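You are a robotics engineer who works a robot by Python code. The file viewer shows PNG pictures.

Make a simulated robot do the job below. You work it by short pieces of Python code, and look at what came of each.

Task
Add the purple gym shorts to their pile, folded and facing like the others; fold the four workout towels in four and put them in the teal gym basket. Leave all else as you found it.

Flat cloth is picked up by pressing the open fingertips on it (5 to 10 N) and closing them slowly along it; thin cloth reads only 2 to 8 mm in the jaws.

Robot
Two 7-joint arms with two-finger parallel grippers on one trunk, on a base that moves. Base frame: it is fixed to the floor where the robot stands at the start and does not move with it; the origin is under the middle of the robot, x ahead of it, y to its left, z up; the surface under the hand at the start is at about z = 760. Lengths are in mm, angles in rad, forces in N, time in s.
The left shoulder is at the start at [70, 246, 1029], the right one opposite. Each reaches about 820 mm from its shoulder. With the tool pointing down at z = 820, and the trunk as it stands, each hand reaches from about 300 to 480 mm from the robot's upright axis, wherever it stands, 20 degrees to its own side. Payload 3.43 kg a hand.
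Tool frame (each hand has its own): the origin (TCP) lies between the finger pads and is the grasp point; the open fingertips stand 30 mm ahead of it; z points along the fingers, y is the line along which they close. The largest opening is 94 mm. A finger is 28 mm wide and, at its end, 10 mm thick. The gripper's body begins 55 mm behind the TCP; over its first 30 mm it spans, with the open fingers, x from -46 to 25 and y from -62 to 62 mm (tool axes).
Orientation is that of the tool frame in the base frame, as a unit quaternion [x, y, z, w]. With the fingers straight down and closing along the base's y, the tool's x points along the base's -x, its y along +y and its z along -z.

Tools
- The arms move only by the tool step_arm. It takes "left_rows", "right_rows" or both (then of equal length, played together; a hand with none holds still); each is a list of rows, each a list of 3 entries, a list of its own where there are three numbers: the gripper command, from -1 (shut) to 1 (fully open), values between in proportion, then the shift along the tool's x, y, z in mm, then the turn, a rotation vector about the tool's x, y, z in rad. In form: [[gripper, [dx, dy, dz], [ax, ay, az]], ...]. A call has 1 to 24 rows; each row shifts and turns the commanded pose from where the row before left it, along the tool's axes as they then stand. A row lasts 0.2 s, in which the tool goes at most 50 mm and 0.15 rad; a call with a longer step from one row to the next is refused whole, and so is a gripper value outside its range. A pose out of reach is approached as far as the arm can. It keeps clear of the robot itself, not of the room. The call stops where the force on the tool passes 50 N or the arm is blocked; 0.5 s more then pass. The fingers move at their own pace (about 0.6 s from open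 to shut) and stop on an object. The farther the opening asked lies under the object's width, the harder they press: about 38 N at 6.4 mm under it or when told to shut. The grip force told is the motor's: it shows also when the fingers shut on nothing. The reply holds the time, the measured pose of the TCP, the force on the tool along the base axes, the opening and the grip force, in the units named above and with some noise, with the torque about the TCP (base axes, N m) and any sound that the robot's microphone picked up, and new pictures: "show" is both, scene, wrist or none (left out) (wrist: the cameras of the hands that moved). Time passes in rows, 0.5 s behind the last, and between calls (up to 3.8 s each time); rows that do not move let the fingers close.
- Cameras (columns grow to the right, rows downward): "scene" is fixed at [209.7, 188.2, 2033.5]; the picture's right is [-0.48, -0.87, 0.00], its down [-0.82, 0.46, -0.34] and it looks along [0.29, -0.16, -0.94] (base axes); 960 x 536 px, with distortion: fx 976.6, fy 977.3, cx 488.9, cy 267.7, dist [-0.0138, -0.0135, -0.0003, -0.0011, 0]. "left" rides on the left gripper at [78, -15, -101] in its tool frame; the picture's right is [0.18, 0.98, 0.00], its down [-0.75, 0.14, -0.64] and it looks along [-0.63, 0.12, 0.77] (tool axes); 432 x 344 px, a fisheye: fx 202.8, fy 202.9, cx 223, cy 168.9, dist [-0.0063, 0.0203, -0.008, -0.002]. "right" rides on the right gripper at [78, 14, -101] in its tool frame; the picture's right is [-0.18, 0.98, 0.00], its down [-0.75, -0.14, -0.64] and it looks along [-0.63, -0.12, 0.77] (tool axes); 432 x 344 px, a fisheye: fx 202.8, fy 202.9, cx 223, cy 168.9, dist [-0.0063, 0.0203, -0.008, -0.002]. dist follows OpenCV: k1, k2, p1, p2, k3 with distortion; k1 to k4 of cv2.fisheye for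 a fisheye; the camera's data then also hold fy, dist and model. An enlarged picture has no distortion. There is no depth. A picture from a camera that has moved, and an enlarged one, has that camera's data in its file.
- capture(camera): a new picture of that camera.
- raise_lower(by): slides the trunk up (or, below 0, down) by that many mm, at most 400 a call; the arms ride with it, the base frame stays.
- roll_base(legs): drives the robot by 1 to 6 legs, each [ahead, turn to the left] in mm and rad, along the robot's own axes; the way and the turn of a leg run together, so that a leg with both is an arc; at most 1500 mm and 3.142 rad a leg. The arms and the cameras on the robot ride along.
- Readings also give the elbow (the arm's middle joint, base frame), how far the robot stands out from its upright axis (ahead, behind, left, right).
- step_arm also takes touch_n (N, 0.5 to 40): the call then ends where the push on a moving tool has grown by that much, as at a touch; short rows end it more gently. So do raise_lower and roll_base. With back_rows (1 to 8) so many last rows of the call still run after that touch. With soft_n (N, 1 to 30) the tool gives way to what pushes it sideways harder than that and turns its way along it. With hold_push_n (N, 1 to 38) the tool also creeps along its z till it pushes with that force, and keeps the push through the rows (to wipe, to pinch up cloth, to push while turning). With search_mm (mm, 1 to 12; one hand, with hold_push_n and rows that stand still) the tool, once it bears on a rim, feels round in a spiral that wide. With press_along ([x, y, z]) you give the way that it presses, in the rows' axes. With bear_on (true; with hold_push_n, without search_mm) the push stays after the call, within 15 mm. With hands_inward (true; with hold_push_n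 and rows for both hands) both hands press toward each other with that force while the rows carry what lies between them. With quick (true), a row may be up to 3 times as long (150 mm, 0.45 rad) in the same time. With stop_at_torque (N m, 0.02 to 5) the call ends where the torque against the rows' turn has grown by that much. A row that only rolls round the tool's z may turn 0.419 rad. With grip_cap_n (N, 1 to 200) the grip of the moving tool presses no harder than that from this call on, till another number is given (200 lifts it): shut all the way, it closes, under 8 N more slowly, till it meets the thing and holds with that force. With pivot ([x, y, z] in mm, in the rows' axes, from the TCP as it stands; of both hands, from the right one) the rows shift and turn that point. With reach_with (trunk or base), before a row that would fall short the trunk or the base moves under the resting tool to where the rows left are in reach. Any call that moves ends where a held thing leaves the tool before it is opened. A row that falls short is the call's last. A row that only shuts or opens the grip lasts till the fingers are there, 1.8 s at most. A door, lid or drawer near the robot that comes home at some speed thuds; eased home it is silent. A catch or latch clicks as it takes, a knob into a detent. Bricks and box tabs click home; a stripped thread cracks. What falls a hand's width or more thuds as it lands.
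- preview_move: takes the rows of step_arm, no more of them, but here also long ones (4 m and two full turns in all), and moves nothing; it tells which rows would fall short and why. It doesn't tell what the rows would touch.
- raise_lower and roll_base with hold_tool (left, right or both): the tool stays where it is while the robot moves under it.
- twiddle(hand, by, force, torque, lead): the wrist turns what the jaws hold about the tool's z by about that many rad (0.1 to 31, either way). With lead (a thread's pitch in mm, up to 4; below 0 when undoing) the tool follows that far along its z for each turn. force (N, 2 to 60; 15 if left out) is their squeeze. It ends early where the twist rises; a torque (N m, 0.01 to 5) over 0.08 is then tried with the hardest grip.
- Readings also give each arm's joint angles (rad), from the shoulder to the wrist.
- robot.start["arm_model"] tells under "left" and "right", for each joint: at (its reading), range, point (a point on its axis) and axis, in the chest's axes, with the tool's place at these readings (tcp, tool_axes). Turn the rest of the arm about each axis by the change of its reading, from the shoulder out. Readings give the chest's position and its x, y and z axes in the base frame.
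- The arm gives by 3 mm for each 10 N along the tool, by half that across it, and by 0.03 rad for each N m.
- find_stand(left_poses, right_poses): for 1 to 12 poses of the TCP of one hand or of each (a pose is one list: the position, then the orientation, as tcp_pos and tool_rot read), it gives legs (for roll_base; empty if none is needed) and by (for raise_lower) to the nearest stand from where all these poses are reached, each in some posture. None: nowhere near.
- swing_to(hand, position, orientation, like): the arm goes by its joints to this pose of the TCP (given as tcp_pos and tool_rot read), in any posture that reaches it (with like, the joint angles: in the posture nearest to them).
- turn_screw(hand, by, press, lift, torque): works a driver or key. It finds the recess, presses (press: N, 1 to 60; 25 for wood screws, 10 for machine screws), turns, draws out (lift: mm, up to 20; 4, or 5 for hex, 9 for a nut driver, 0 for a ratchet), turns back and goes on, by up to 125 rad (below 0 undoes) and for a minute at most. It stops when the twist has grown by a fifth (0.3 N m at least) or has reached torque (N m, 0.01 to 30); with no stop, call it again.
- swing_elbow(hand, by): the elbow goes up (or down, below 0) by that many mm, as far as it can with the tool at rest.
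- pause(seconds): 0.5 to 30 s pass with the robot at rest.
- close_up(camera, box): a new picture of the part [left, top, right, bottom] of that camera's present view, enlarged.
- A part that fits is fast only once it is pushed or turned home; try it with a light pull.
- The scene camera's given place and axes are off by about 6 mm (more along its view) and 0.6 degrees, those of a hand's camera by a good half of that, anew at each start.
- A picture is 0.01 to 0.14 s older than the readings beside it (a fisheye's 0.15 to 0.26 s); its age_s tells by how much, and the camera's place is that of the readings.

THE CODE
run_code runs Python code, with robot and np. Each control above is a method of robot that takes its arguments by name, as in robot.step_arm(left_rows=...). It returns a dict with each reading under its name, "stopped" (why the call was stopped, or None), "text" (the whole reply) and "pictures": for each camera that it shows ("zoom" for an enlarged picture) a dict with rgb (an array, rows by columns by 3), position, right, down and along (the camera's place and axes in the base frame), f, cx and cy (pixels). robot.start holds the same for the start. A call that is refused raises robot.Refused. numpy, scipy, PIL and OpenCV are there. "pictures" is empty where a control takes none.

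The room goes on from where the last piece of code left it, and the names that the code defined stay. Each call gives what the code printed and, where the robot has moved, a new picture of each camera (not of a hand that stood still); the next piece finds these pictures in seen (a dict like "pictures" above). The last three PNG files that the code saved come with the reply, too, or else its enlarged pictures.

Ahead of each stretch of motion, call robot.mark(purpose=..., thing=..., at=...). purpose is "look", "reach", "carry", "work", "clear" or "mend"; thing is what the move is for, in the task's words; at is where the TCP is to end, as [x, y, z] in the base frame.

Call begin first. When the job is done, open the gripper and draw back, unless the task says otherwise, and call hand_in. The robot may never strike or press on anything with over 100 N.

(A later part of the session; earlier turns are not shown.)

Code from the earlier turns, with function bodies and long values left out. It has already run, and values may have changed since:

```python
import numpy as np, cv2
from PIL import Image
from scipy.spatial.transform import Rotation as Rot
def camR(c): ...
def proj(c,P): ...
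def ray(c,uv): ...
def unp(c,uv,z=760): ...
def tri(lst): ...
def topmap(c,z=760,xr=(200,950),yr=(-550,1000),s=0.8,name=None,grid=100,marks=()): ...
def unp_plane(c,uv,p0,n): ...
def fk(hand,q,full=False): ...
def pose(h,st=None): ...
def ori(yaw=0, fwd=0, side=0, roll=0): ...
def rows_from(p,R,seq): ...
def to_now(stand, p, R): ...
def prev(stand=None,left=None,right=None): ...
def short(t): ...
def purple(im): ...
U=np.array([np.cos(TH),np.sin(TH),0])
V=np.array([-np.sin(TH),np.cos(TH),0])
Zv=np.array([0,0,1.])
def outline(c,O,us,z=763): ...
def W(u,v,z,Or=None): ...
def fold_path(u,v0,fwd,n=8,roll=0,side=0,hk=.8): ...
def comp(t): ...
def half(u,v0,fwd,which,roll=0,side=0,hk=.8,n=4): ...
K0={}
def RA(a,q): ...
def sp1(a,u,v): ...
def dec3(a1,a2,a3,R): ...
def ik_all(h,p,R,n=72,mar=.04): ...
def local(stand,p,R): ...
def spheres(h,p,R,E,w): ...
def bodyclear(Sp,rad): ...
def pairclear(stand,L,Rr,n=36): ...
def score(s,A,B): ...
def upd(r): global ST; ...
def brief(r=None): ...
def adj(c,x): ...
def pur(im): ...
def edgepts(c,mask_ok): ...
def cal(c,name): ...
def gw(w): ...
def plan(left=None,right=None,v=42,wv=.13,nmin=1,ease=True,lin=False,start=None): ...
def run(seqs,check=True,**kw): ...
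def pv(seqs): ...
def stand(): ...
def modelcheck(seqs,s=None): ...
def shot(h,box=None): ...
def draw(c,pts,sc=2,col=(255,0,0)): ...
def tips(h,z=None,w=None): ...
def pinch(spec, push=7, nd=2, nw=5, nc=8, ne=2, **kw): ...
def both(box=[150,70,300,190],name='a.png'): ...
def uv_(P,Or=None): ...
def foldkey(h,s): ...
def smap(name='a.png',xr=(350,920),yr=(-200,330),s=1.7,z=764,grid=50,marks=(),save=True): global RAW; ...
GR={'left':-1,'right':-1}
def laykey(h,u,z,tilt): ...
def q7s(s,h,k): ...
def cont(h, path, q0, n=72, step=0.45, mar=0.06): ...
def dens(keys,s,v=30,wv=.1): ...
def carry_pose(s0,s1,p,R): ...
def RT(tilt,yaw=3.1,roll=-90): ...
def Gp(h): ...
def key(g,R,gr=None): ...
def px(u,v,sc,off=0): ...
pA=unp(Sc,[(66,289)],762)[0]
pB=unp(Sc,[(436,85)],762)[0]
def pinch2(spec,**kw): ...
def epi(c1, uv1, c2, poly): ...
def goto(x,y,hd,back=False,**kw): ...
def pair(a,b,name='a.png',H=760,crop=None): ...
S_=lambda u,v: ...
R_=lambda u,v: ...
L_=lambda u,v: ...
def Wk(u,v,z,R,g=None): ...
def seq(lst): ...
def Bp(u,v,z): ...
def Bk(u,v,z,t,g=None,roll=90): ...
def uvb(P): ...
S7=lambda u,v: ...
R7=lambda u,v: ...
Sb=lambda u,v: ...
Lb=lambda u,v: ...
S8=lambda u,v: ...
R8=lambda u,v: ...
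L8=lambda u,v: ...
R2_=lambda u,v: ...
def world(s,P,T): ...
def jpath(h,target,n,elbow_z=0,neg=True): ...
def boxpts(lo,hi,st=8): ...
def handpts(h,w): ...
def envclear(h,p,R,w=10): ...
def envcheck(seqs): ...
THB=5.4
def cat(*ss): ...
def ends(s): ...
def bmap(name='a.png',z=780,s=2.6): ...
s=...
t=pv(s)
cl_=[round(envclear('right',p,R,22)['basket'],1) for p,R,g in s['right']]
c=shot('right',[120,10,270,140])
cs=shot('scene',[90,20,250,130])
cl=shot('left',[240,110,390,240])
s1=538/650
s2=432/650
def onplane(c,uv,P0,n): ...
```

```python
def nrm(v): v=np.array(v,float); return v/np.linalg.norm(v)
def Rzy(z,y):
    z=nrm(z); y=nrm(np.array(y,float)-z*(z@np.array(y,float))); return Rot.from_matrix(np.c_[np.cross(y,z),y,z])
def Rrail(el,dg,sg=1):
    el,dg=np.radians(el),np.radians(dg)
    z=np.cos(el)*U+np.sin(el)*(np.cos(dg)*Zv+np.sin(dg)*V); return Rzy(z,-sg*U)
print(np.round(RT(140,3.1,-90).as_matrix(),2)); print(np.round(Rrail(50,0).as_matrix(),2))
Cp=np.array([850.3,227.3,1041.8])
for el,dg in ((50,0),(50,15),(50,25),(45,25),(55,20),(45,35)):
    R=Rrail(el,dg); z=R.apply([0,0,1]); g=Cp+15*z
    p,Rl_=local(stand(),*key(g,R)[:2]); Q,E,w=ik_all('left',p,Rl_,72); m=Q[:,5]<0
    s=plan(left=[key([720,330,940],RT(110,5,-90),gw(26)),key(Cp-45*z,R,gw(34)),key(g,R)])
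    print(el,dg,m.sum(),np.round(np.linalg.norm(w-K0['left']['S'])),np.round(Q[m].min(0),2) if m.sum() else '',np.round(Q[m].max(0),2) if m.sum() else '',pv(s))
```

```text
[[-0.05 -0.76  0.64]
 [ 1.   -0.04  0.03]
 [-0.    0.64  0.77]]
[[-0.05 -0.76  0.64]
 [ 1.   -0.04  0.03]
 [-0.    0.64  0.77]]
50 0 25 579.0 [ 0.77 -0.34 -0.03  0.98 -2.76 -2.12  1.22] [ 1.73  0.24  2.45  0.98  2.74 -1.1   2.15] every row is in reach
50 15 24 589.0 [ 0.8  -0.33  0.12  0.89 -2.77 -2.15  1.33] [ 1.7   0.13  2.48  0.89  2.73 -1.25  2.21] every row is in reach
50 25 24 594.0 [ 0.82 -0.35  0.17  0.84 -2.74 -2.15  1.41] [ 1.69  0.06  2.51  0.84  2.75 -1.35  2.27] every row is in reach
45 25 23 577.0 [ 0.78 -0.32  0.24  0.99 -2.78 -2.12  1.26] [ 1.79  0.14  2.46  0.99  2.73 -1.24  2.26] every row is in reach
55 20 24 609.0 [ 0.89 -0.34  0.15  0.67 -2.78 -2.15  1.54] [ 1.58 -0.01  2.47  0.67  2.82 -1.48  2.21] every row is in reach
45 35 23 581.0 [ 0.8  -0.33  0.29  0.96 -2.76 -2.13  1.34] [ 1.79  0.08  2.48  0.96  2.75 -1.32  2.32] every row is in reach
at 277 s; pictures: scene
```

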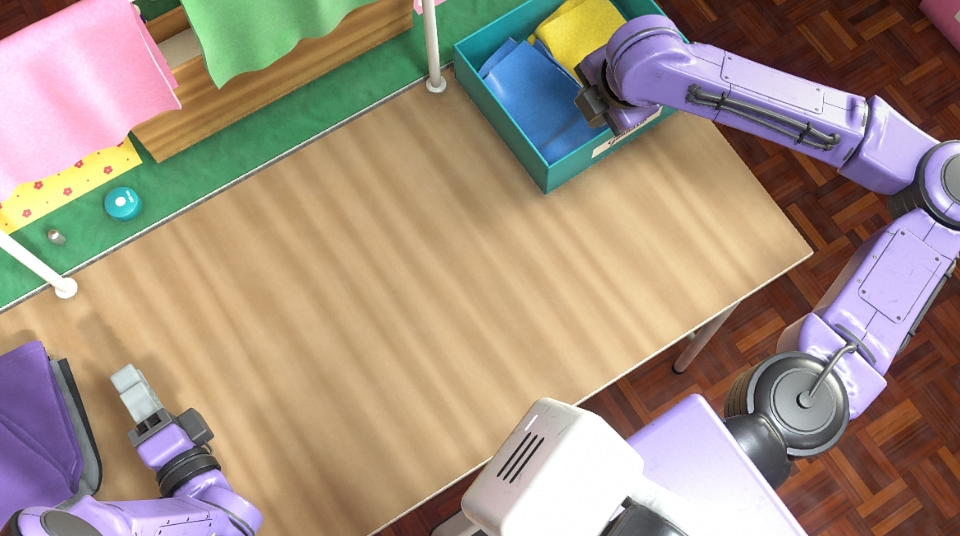

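```python
Rg=Rrail(48,25); zg=Rg.apply([0,0,1]); xg=Rg.apply([1,0,0]); yg=Rg.apply([0,1,0])
print(zg,xg,yg)
g0=Cp-32*zg+2*xg
sq=plan(left=[key([730,320,935],RT(112,12,-90),gw(26)),key(g0-40*zg,Rg,gw(34)),key(g0,Rg)])
t=pv(sq); print(len(sq['left']),t); envcheck(sq); print(modelcheck(sq))
if 'every' in t:
    robot.mark(purpose='reach',thing='pink workout towel',at=[float(x) for x in key(Cp+15*zg,Rg)[0]])
    print(run(sq)); brief()
    cs=shot('scene',[110,50,270,160]); cl=shot('left',[160,50,280,170]); print(pair(cs,cl,H=650),cs['rgb'].shape,cl['rgb'].shape)
```

```text
[0.6511671  0.34979278 0.67351794] [-0.04901205  0.90498156 -0.42261826] [-0.75735013  0.24218461  0.60643828]
11 every row is in reach
left {'table': (-13, 7), 'basket': (203, 8), 'post': (191, 3), 'rail': (197, 10), 'pile': (66, 0)}
[74, 58, 40, 23, 11, 5, 1, 1, 5, 21, 34]
rows 11 err {'left': 0.8} stop None ["left joints allow a turn about the tool's z of: [5.411, -1.047]", 'stops so far: 1, the hardest at 53 N']
True
t=279.3 stop=None base=[141.9, 82.8, 0.088] chest z=1091.3
 left: p=[809.2, 207.0, 999.5] F=[1.7, -5.2, -0.8] w=34.7 gf=0.0 q=[1.583, -0.087, 0.709, 1.012, -2.456, -2.335, 2.173] el=[479.0, 314.0, 1073.0]
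 right: p=[662.5, -219.2, 959.2] F=[0.2, 0.7, 1.2] w=21.8 gf=0.1 q=[1.641, 1.389, 1.641, 2.04, -1.15, -1.733, -0.382] el=[342.0, -429.0, 1099.0]
1160 (538, 960, 3) (432, 432, 3)
at 279 s; pictures: scene, left, a.png
```

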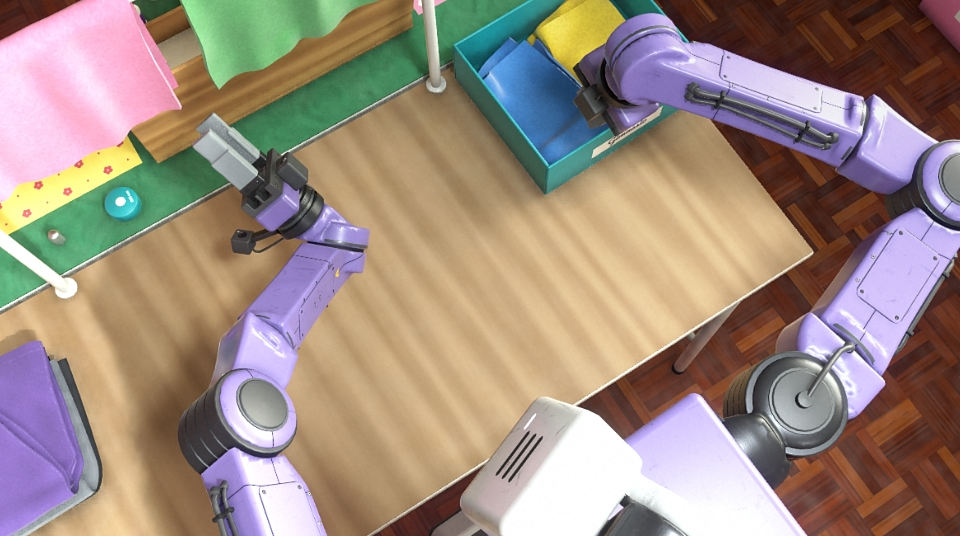

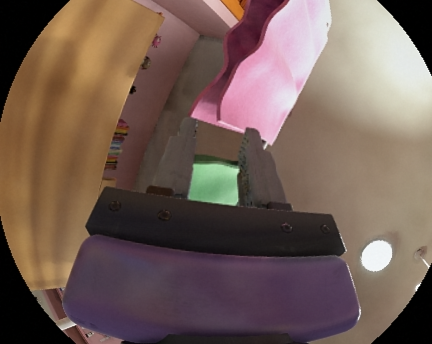

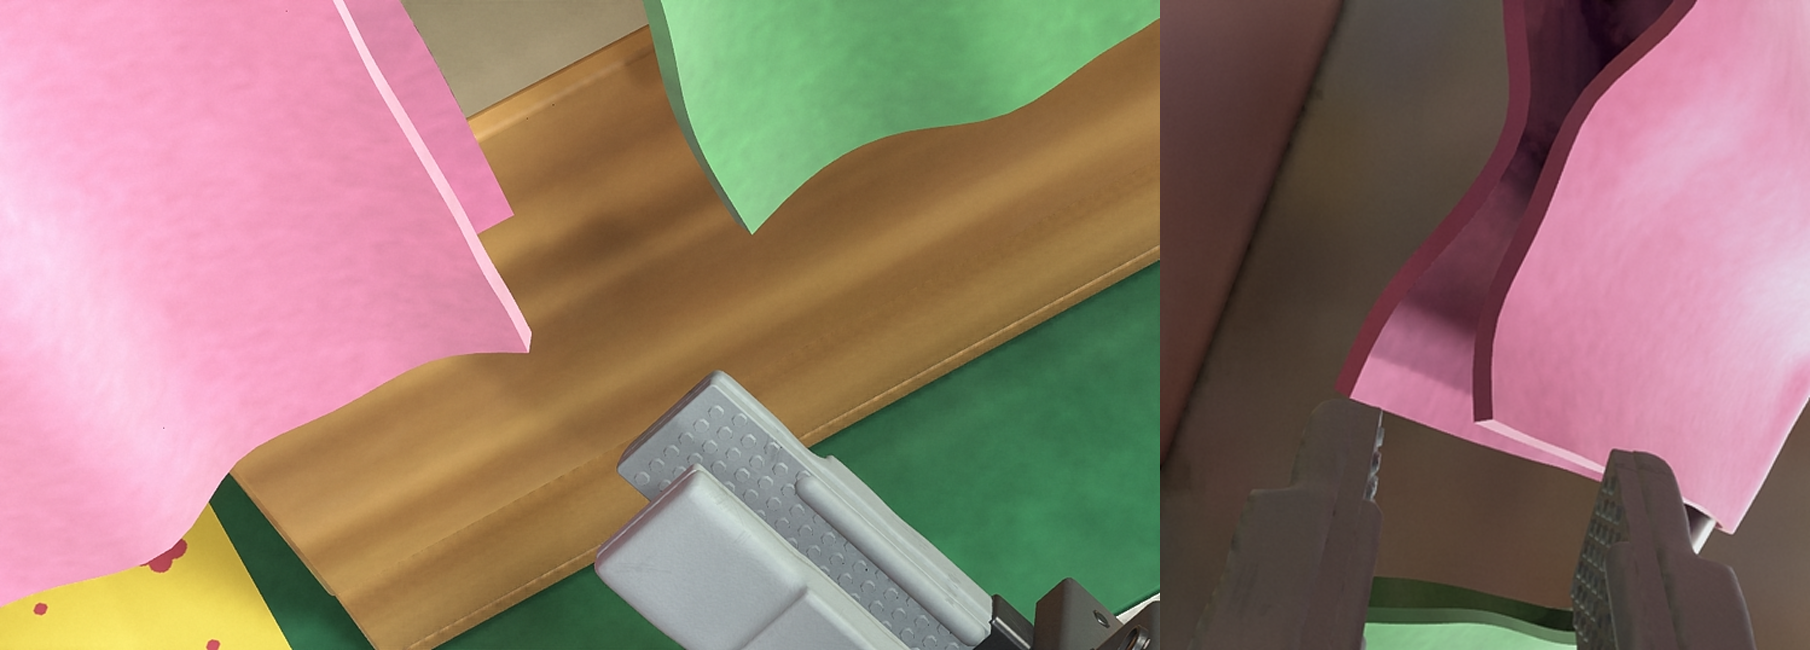

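```python
for a_,b_ in (((529,343),(323,420)),((511,215),(184,395))):
    p,e=tri([(cs,np.array(a_)*s1),(cl,np.array(b_)*s2)]); print(p,e,np.round(pose('left')[1].inv().apply(p-Gp('left')),1))
Cp=tri([(cs,np.array((529,343))*s1),(cl,np.array((323,420))*s2)])[0]
G2=Cp+np.array([2,11,19.]); print(np.round(Rg.inv().apply(Cp-G2),1))
for d in ([0,0,20],[0,0,-0],[-3,25,0],[0,0,40]): print(d,np.round(Rg.inv().apply(Cp+d-G2),1))
```

```text
[ 851.2  227.5 1043.3] [0.4, 0.4] [-1.9 -0.2 34. ]
[ 881.8  219.5 1039. ] [0.2, 0.2] [ -8.6 -27.9  48.3]
[ -1.8 -12.7 -17.9]
[0, 0, 20] [-10.3  -0.5  -4.5]
[0, 0, 0] [ -1.8 -12.7 -17.9]
[-3, 25, 0] [ 20.9  -4.3 -11.2]
[0, 0, 40] [-18.7  11.6   9. ]
at 279 s; pictures: none, as the robot has not moved
```

```python
G1=Cp+3*xg
s={'left':seq([(G1-20*zg,Rg,34),(G1,Rg,34),((G1+G2)/2+2*zg,Rg,34),(G2,Rg,34),(G2,Rg,30),(G2,Rg,16),(G2,Rg,-1),(G2,Rg,-1)])}
t=pv(s); print(t); envcheck(s)
if 'every' in t:
    print(run(s)); brief()
    cs=shot('scene',[110,50,270,160]); cl=shot('left',[160,50,280,170]); print(pair(cs,cl,H=650),cs['rgb'].shape,cl['rgb'].shape)
```

```text
every row is in reach
left {'table': (27, 0), 'basket': (214, 0), 'post': (202, 3), 'rail': (148, 3), 'pile': (269, 2)}
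rows 8 err {'left': 0.7} stop None ["left joints allow a turn about the tool's z of: [4.014, -1.047]", 'stops so far: 1, the hardest at 53 N']
True
t=281.7 stop=None base=[141.9, 82.8, 0.088] chest z=1091.3
 left: p=[833.4, 227.4, 1042.4] F=[1.3, -4.8, -2.3] w=2.7 gf=37.7 q=[1.689, -0.079, 0.656, 1.007, -2.456, -2.189, 2.105] el=[480.0, 318.0, 1102.0]
 right: p=[662.5, -219.2, 959.2] F=[0.3, 0.7, 0.9] w=21.8 gf=0.0 q=[1.641, 1.389, 1.641, 2.04, -1.15, -1.733, -0.382] el=[342.0, -429.0, 1099.0]
1160 (538, 960, 3) (432, 432, 3)
at 282 s; pictures: scene, left, a.png
```

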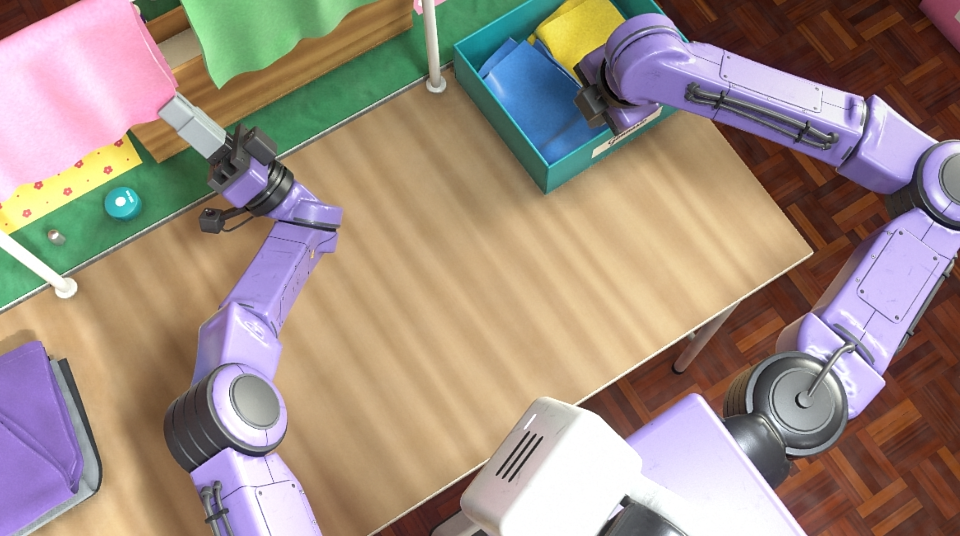

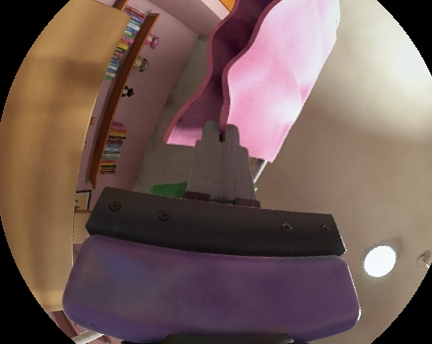

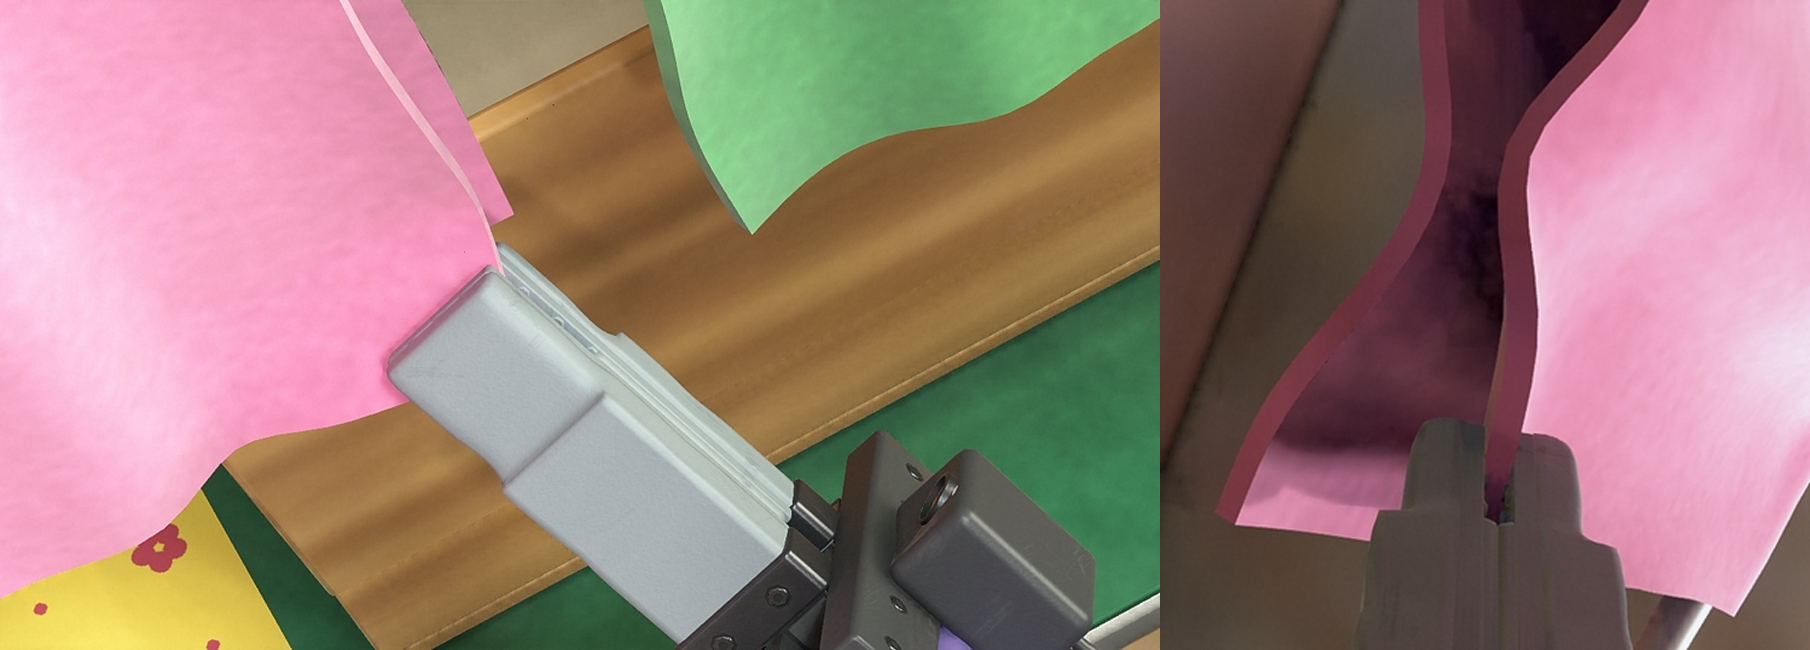

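```python
def safe(seqs,tab=-8,oth=8,quiet=False):
    t=pv(seqs); ok='every' in t; out={}
    for h,s in seqs.items():
        rs=[envclear(h,p,R,(g+1)*47) for p,R,g in s]; m={k:round(min(r[k] for r in rs)) for k in rs[0]}; out[h]=m
        if m['table']<tab or min(v for k,v in m.items() if k!='table')<oth: ok=False
    if not quiet: print(len(next(iter(seqs.values()))),'rows',t,out,modelcheck(seqs))
    return ok
L=[key([750,245,1085],RT(128,18,-90)),key([665,260,1200],RT(105,3,-90)),key([625,280,1350],RT(85,-12,-90)),key([625,290,1500],RT(70,-22,-90))]
Rr_=[key([640,-190,950],RT(32,12,75)),key([600,-120,960],RT(50,22,50)),key([560,-40,955],RT(70,35,22)),key([530,20,950],RT(85,45,0))]
sq=plan(left=L,right=Rr_,v=40); print(safe(sq))
GRs=dict(GR)
sq2=plan(left=[key([632,265,1440],RT(60,-32,-90)),key([640,230,1335],RT(45,-45,-90))],v=34,start=ends(sq))
sq2['right']=[sq['right'][-1]]*len(sq2['left'])
print(safe(cat(sq,sq2)))
```

```text
18 rows R[8,9,10,11,12,13,14,15,16,18] joint 4 23.0 {'left': {'table': 63, 'basket': 234, 'post': 203, 'rail': 157, 'pile': 260}, 'right': {'table': 100, 'basket': 98, 'post': 197, 'rail': 234, 'pile': 521}} [78, 82, 90, 12, -999, 149, -999, -999, -999, -999, -999, -999, -999, -999, -999, -999, -999, -999]
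False
25 rows R[8,9,10,11,12,13,14,15,16,17,18,19,20,21,22,23,24] joint 4 23.0 {'left': {'table': 63, 'basket': 234, 'post': 203, 'rail': 157, 'pile': 260}, 'right': {'table': 100, 'basket': 98, 'post': 197, 'rail': 234, 'pile': 521}} [78, 82, 90, 12, -999, 149, -999, -999, -999, -999, -999, -999, -999, -999, -999, -999, -999, -999, -999, -999, -999, -999, -999, -999, -999]
False
at 282 s; pictures: scene
```

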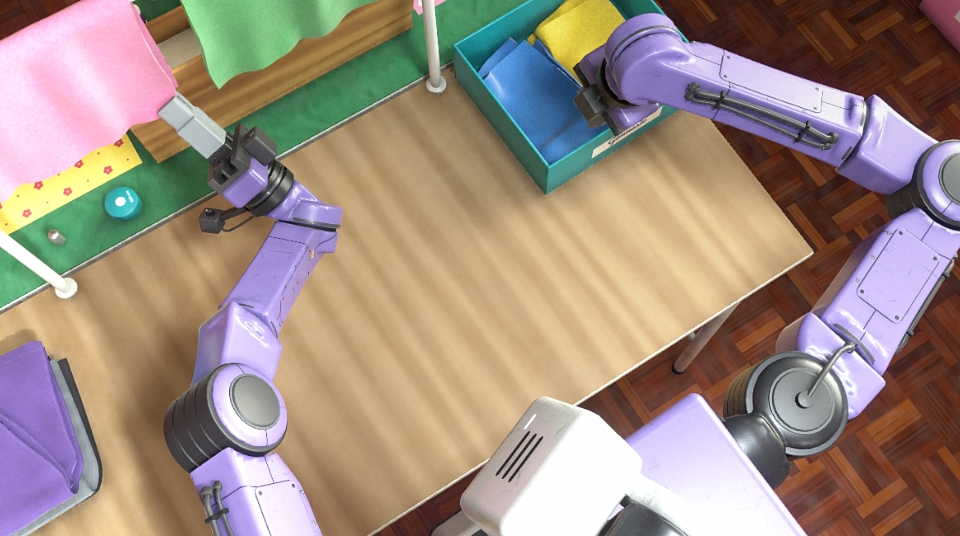

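```python
def wkey(w,R,g=None): return key(np.array(w,float)+R.apply([0,0,220]),R,g)
Rr_=[wkey([570,-205,1100],RT(32,18,75)),wkey([540,-180,1050],RT(50,32,50)),wkey([510,-150,1000],RT(70,47,22)),wkey([485,-130,965],RT(85,58,0),gw(40))]
sq=plan(left=L,right=Rr_,v=40); print(safe(sq))
print(np.round(sq['right'][-1][0]))
sq2=plan(left=[key([640,265,1440],RT(60,-28,-90)),key([660,230,1335],RT(45,-35,-90))],v=34,start=ends(sq))
sq2['right']=[sq['right'][-1]]*len(sq2['left'])
print(safe(cat(sq,sq2)))
```

```text
18 rows every row is in reach {'left': {'table': 63, 'basket': 234, 'post': 203, 'rail': 157, 'pile': 260}, 'right': {'table': 96, 'basket': 55, 'post': 187, 'rail': 231, 'pile': 485}} [78, 82, 90, 101, 116, 149, 149, 159, 147, 135, 126, 125, 143, 156, 148, 139, 132, 128]
True
[585.  31. 948.]
25 rows every row is in reach {'left': {'table': 63, 'basket': 234, 'post': 203, 'rail': 157, 'pile': 260}, 'right': {'table': 96, 'basket': 55, 'post': 187, 'rail': 231, 'pile': 485}} [78, 82, 90, 101, 116, 149, 149, 159, 147, 135, 126, 125, 143, 156, 148, 139, 132, 128, 128, 128, 128, 128, 128, 128, 128]
True
at 282 s; pictures: scene
```

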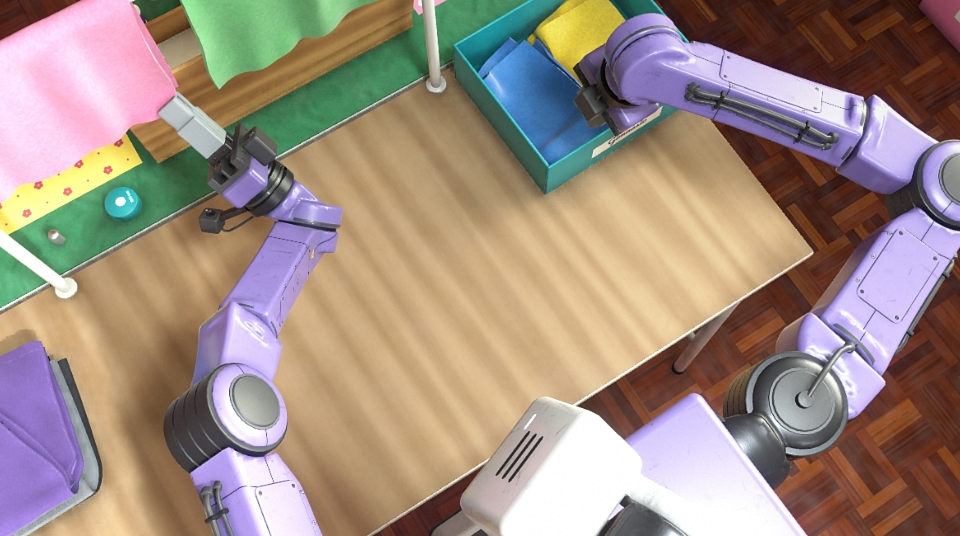

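```python
robot.mark(purpose='carry',thing='pink workout towel',at=[float(x) for x in sq['left'][-1][0]])
print(run(sq)); brief()
```

```text
rows 18 err {'left': 1.0, 'right': 0.9} stop None ["left joints allow a turn about the tool's z of: [2.269, -4.014]", "right joints allow a turn about the tool's z of: [2.618, -3.84]", 'stops so far: 1, the hardest at 53 N']
True
t=286.0 stop=None base=[141.9, 82.8, 0.088] chest z=1091.7
 left: p=[598.5, 300.8, 1509.4] F=[1.0, -4.0, -0.4] w=2.7 gf=38.4 q=[2.69, 0.7, 1.541, 1.255, -0.766, -1.496, -0.834] el=[280.0, 505.0, 1308.0]
 right: p=[585.2, 30.4, 949.3] F=[-1.0, 2.4, 0.0] w=38.5 gf=0.2 q=[0.255, 1.216, 2.452, 2.414, -2.878, -0.141, 0.846] el=[311.0, -417.0, 983.0]
at 286 s; pictures: scene, right, left
```

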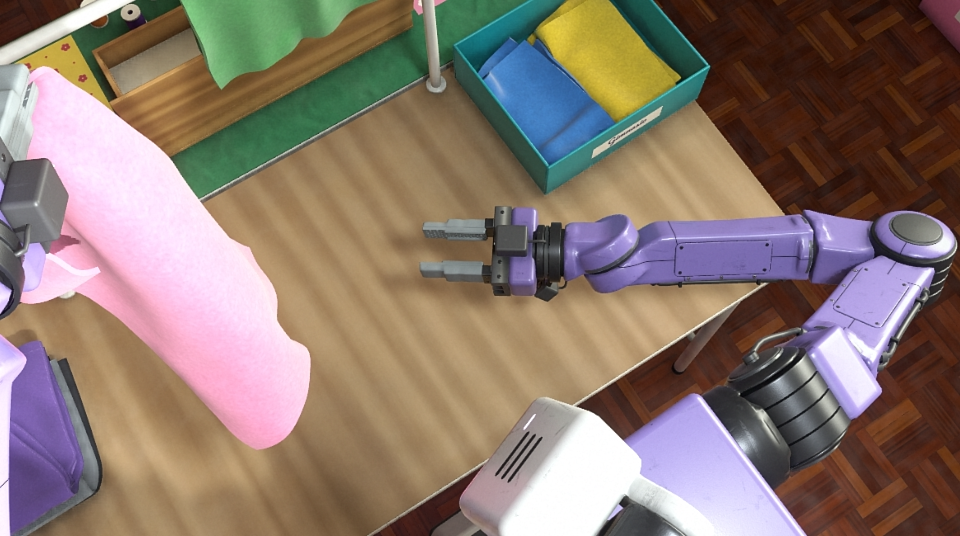

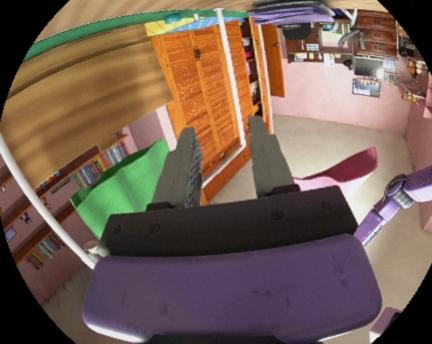

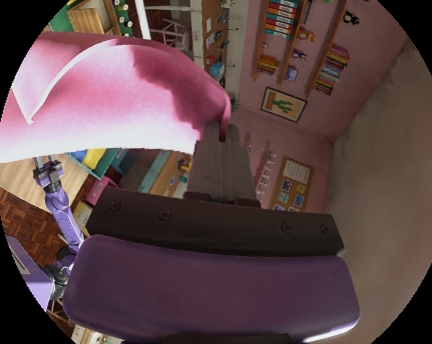

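```python
cs=shot('scene'); cl=shot('left'); cr=shot('right')
Image.fromarray(np.hstack([draw(cl,[],2),draw(cr,[],2)])).save('a.png'); Image.fromarray(cs['rgb']).save('b.png')
```

```text
at 290 s; pictures: a.png, b.png
```

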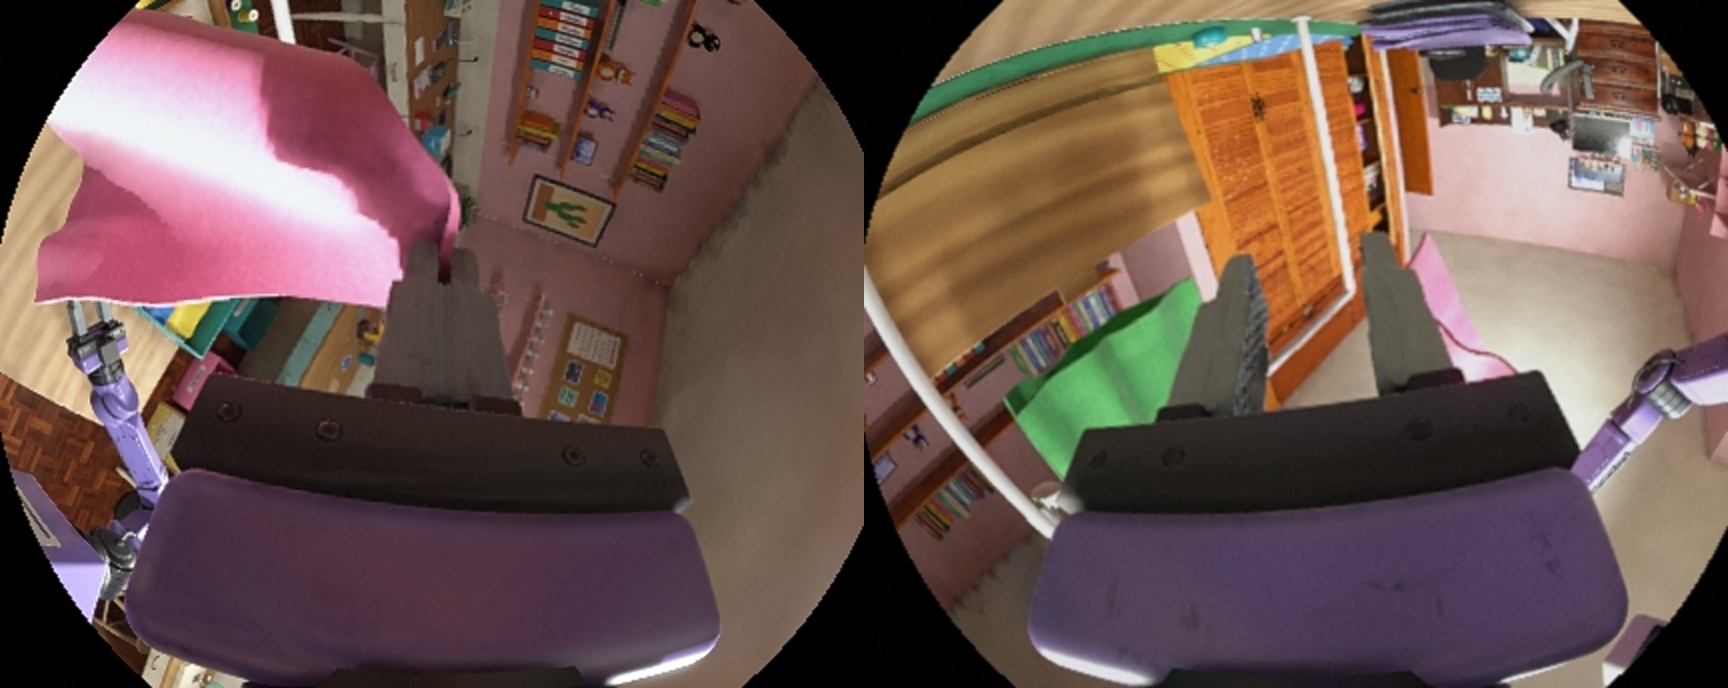

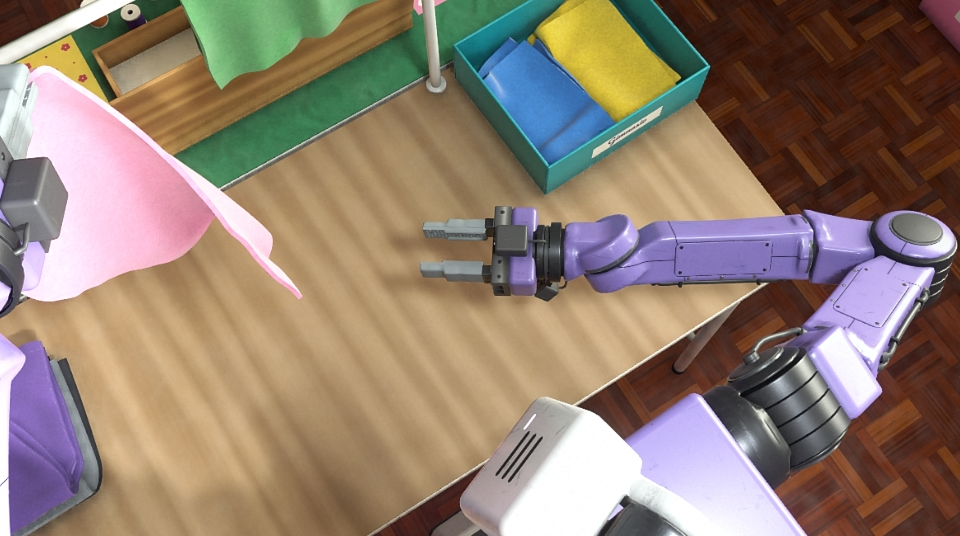

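```python
p,e=tri([(cs,(300,297)),(cl,(18,150))]); print(p,e,np.round(p-Gp('left')))
cs=shot('scene',[160,160,360,320]); cl=shot('left',[0,70,110,180]); print(pair(cs,cl,H=650),cs['rgb'].shape,cl['rgb'].shape)
```

```text
[ 536.8  206.  1149.4] [5.4, 5.4] [ -88.  -84. -350.]
1160 (538, 960, 3) (432, 432, 3)
at 295 s; pictures: a.png
```

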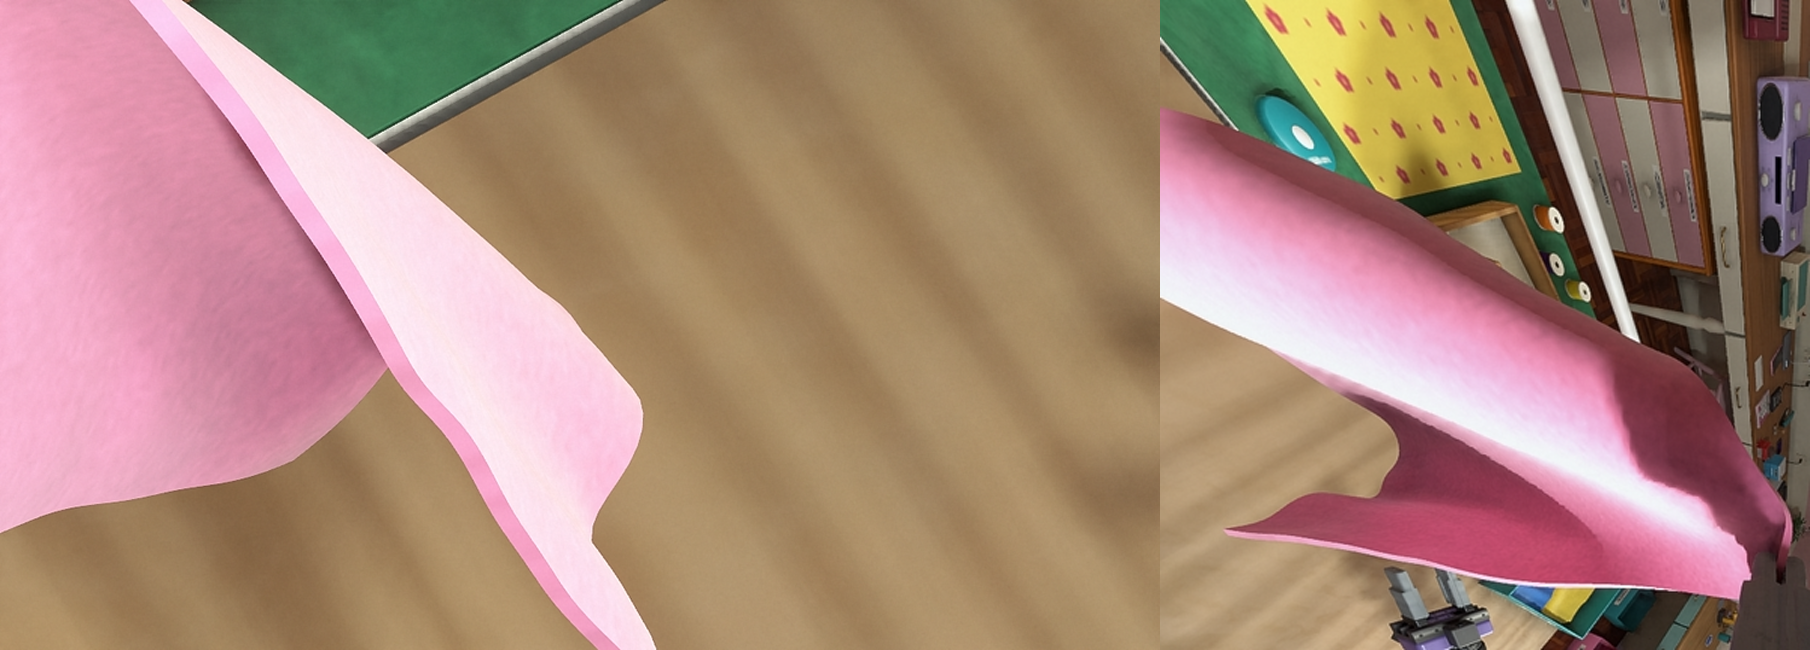

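```python
sq=plan(left=[key([672,235,1335],RT(45,-10,-90))],v=19)
if safe(sq):
    robot.mark(purpose='carry',thing='pink workout towel',at=[float(x) for x in sq['left'][-1][0]])
    print(run(sq)); brief()
```

```text
11 rows every row is in reach {'left': {'table': 576, 'basket': 618, 'post': 267, 'rail': 215, 'pile': 585}} [129, 129, 129, 129, 129, 129, 129, 129, 127, 125, 124]
rows 11 err {'left': 0.8} stop None ["left joints allow a turn about the tool's z of: [3.142, -3.665]", 'stops so far: 1, the hardest at 53 N']
True
t=301.4 stop=None base=[141.9, 82.8, 0.088] chest z=1091.6
 left: p=[650.8, 238.3, 1356.9] F=[0.6, -2.4, -0.7] w=2.5 gf=37.8 q=[2.63, 0.522, 1.328, 1.361, -0.663, -1.684, -0.459] el=[314.0, 464.0, 1320.0]
 right: p=[585.2, 30.0, 949.2] F=[-1.5, 1.7, -0.3] w=38.5 gf=0.2 q=[0.257, 1.216, 2.45, 2.414, -2.876, -0.143, 0.843] el=[312.0, -417.0, 983.0]
at 301 s; pictures: scene, left
```

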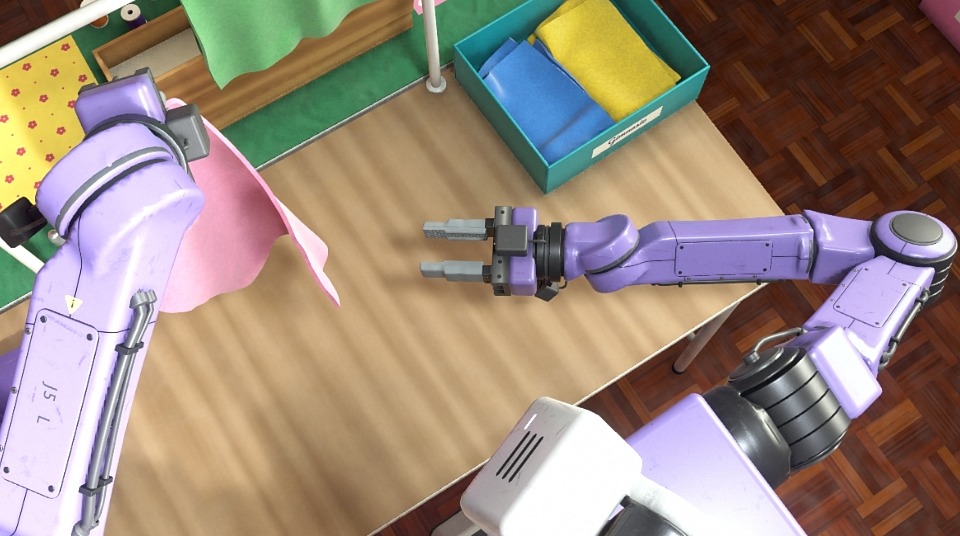

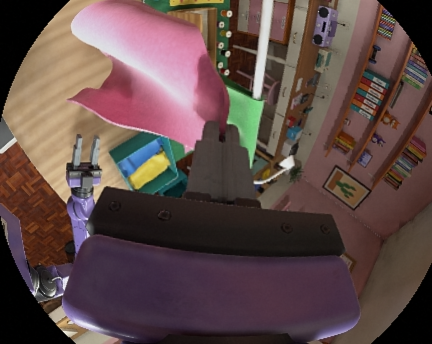

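```python
def three(bs=[240,190,400,330],bl=[40,50,130,140],br=[170,40,370,240],H=600):
    cs=shot('scene',bs); cl=shot('left',bl); cr=shot('right',br)
    a=draw(cs,[],H/cs['rgb'].shape[0])[:H]; o=(a.shape[1]-H)//2; a=a[:,o:o+H]
    Image.fromarray(np.hstack([a,draw(cl,[],H/432)[:H,:H],draw(cr,[],H/432)[:H,:H]])).save('a.png')
    global T3
    T3=lambda u,v:((cs,(np.array([u+o,v]))*cs['rgb'].shape[0]/H) if u<H else (cl,np.array([u-H,v])*432/H) if u<2*H else (cr,np.array([u-2*H,v])*432/H))
    return cs,cl,cr
cs,cl,cr=three()
```

```text
at 306 s; pictures: a.png
```

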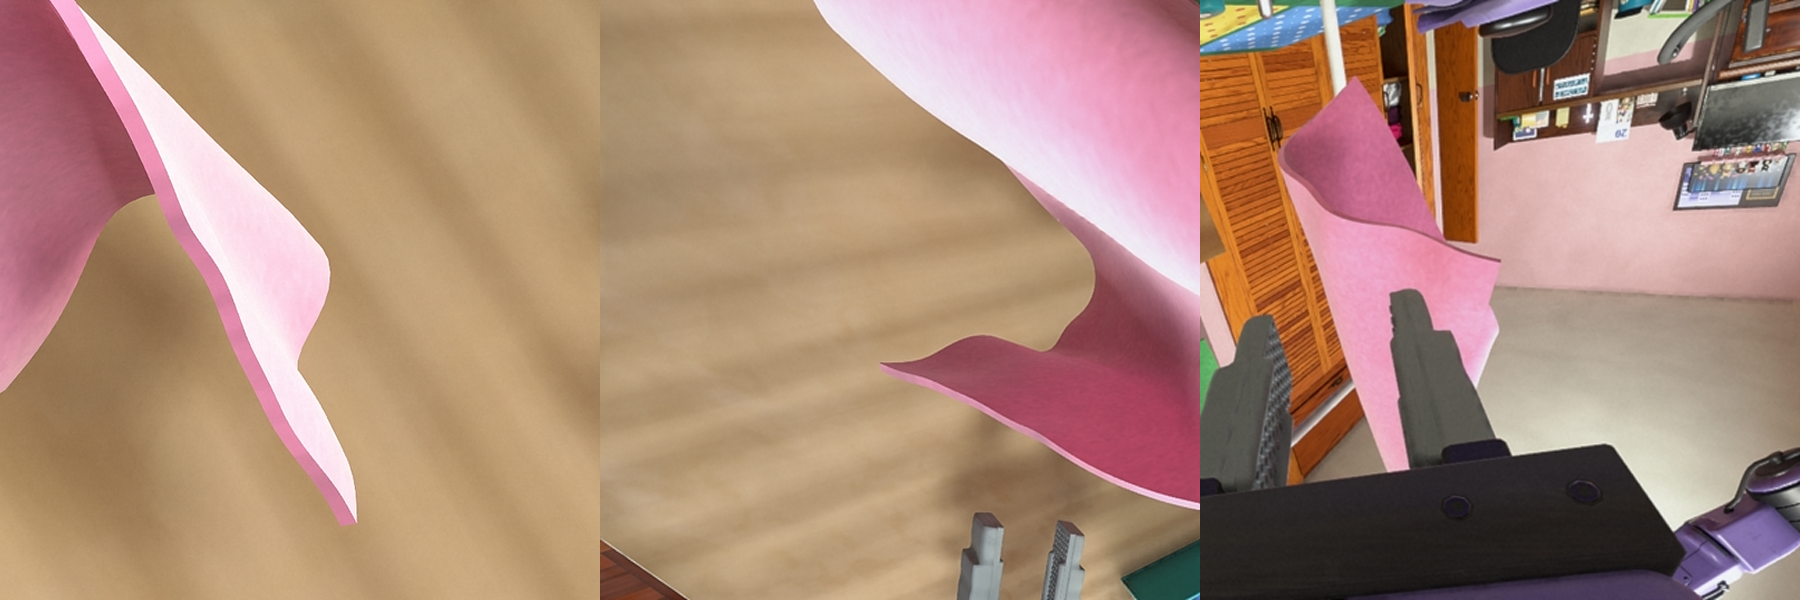

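```python
C2,e=tri([T3(348,523),T3(881,366),T3(1500,261)]); print(C2,e)
def epi3(a,poly):
    c1,uv=T3(*a); c2=T3(*poly[0])[0]; pts=np.array([T3(*q)[1] for q in poly]); best=None
    for i in range(len(pts)-1):
        for t in np.linspace(0,1,12):
            p,e=tri([(c1,uv),(c2,pts[i]+(pts[i+1]-pts[i])*t)])
            if best is None or e[0]<best[1]: best=(p,e[0])
    return best
SL=[(881,363),(915,360),(950,345),(985,336),(1020,346),(1050,350)]
SS=[(352,522),(349,480),(332,435),(296,368),(313,325),(327,290),(326,258)]
for a in [(1470,255),(1445,243),(1420,230),(1390,224),(1350,220)]:
    p,e=epi3(a,SS); q,e2=epi3(a,SL); print('short',np.round(p-C2),e,np.round(q-C2),e2)
LL=[(881,368),(950,397),(1040,435),(1120,475),(1199,505)]
LS=[(345,523),(300,455),(262,390),(225,300),(180,225)]
for a in [(1495,290),(1490,310),(1499,328),(1480,380)]:
    p,e=epi3(a,LS); q,e2=epi3(a,LL); print('long',np.round(p-C2),e,np.round(q-C2),e2)
```

```text
[578.8 181.5 963.9] [1.8, 1.6, 0.9]
short [15. -4. -5.] 0.1 [15. -4. -5.] 0.4
short [ 28.  -6. -12.] 0.4 [ 30.  -2. -11.] 0.2
short [ 43.  -6. -19.] 0.1 [ 44.  -3. -18.] 0.3
short [ 59. -10. -24.] 0.0 [ 60.  -8. -24.] 0.3
short [ 76. -24. -31.] 0.0 [ 79. -19. -30.] 0.1
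long [ 4.  3. 17.] 0.2 [ 3. -1. 16.] 0.1
long [ 7.  4. 30.] 0.1 [ 6.  0. 28.] 0.4
long [ 1.  4. 41.] 0.1 [ 3.  9. 44.] 0.3
long [13.  6. 81.] 0.2 [14. 11. 85.] 0.3
at 306 s; pictures: none, as the robot has not moved
```

```python
for yw,tl in ((10,90),(18,90),(26,90),(18,80)):
    R=RT(tl,yw,0); z=R.apply([0,0,1]); g=C2+np.array([0,-1,9.])+18*z
    s=plan(right=[key([572,110,960],RT((85+tl)/2,(58+yw)/2,0)),key(g-42*z,R),key(g,R)])
    print(yw,tl,safe(s))
```

```text
9 rows R[2,3,4,5,6,7] joint 3, 5 16.0 {'right': {'table': 98, 'basket': 141, 'post': 285, 'rail': 356, 'pile': 328}} [124, -999, -999, -999, -999, 35, 29, 48, 70]
10 90 False
8 rows R[2,3,4,5,6] joint 3, 5 17.0 {'right': {'table': 98, 'basket': 142, 'post': 286, 'rail': 357, 'pile': 339}} [124, -999, -999, -999, 45, 34, 52, 74]
18 90 False
7 rows R[2,3,4,5] joint 3, 4, 5 17.0 {'right': {'table': 99, 'basket': 144, 'post': 287, 'rail': 353, 'pile': 345}} [124, -999, -999, -999, 45, 61, 83]
26 90 False
8 rows R[2,3,4,5,6] joint 3, 4, 5 6.0 {'right': {'table': 100, 'basket': 143, 'post': 285, 'rail': 355, 'pile': 344}} [124, -999, -999, -999, -999, 38, 56, 77]
18 80 False
at 307 s; pictures: scene
```

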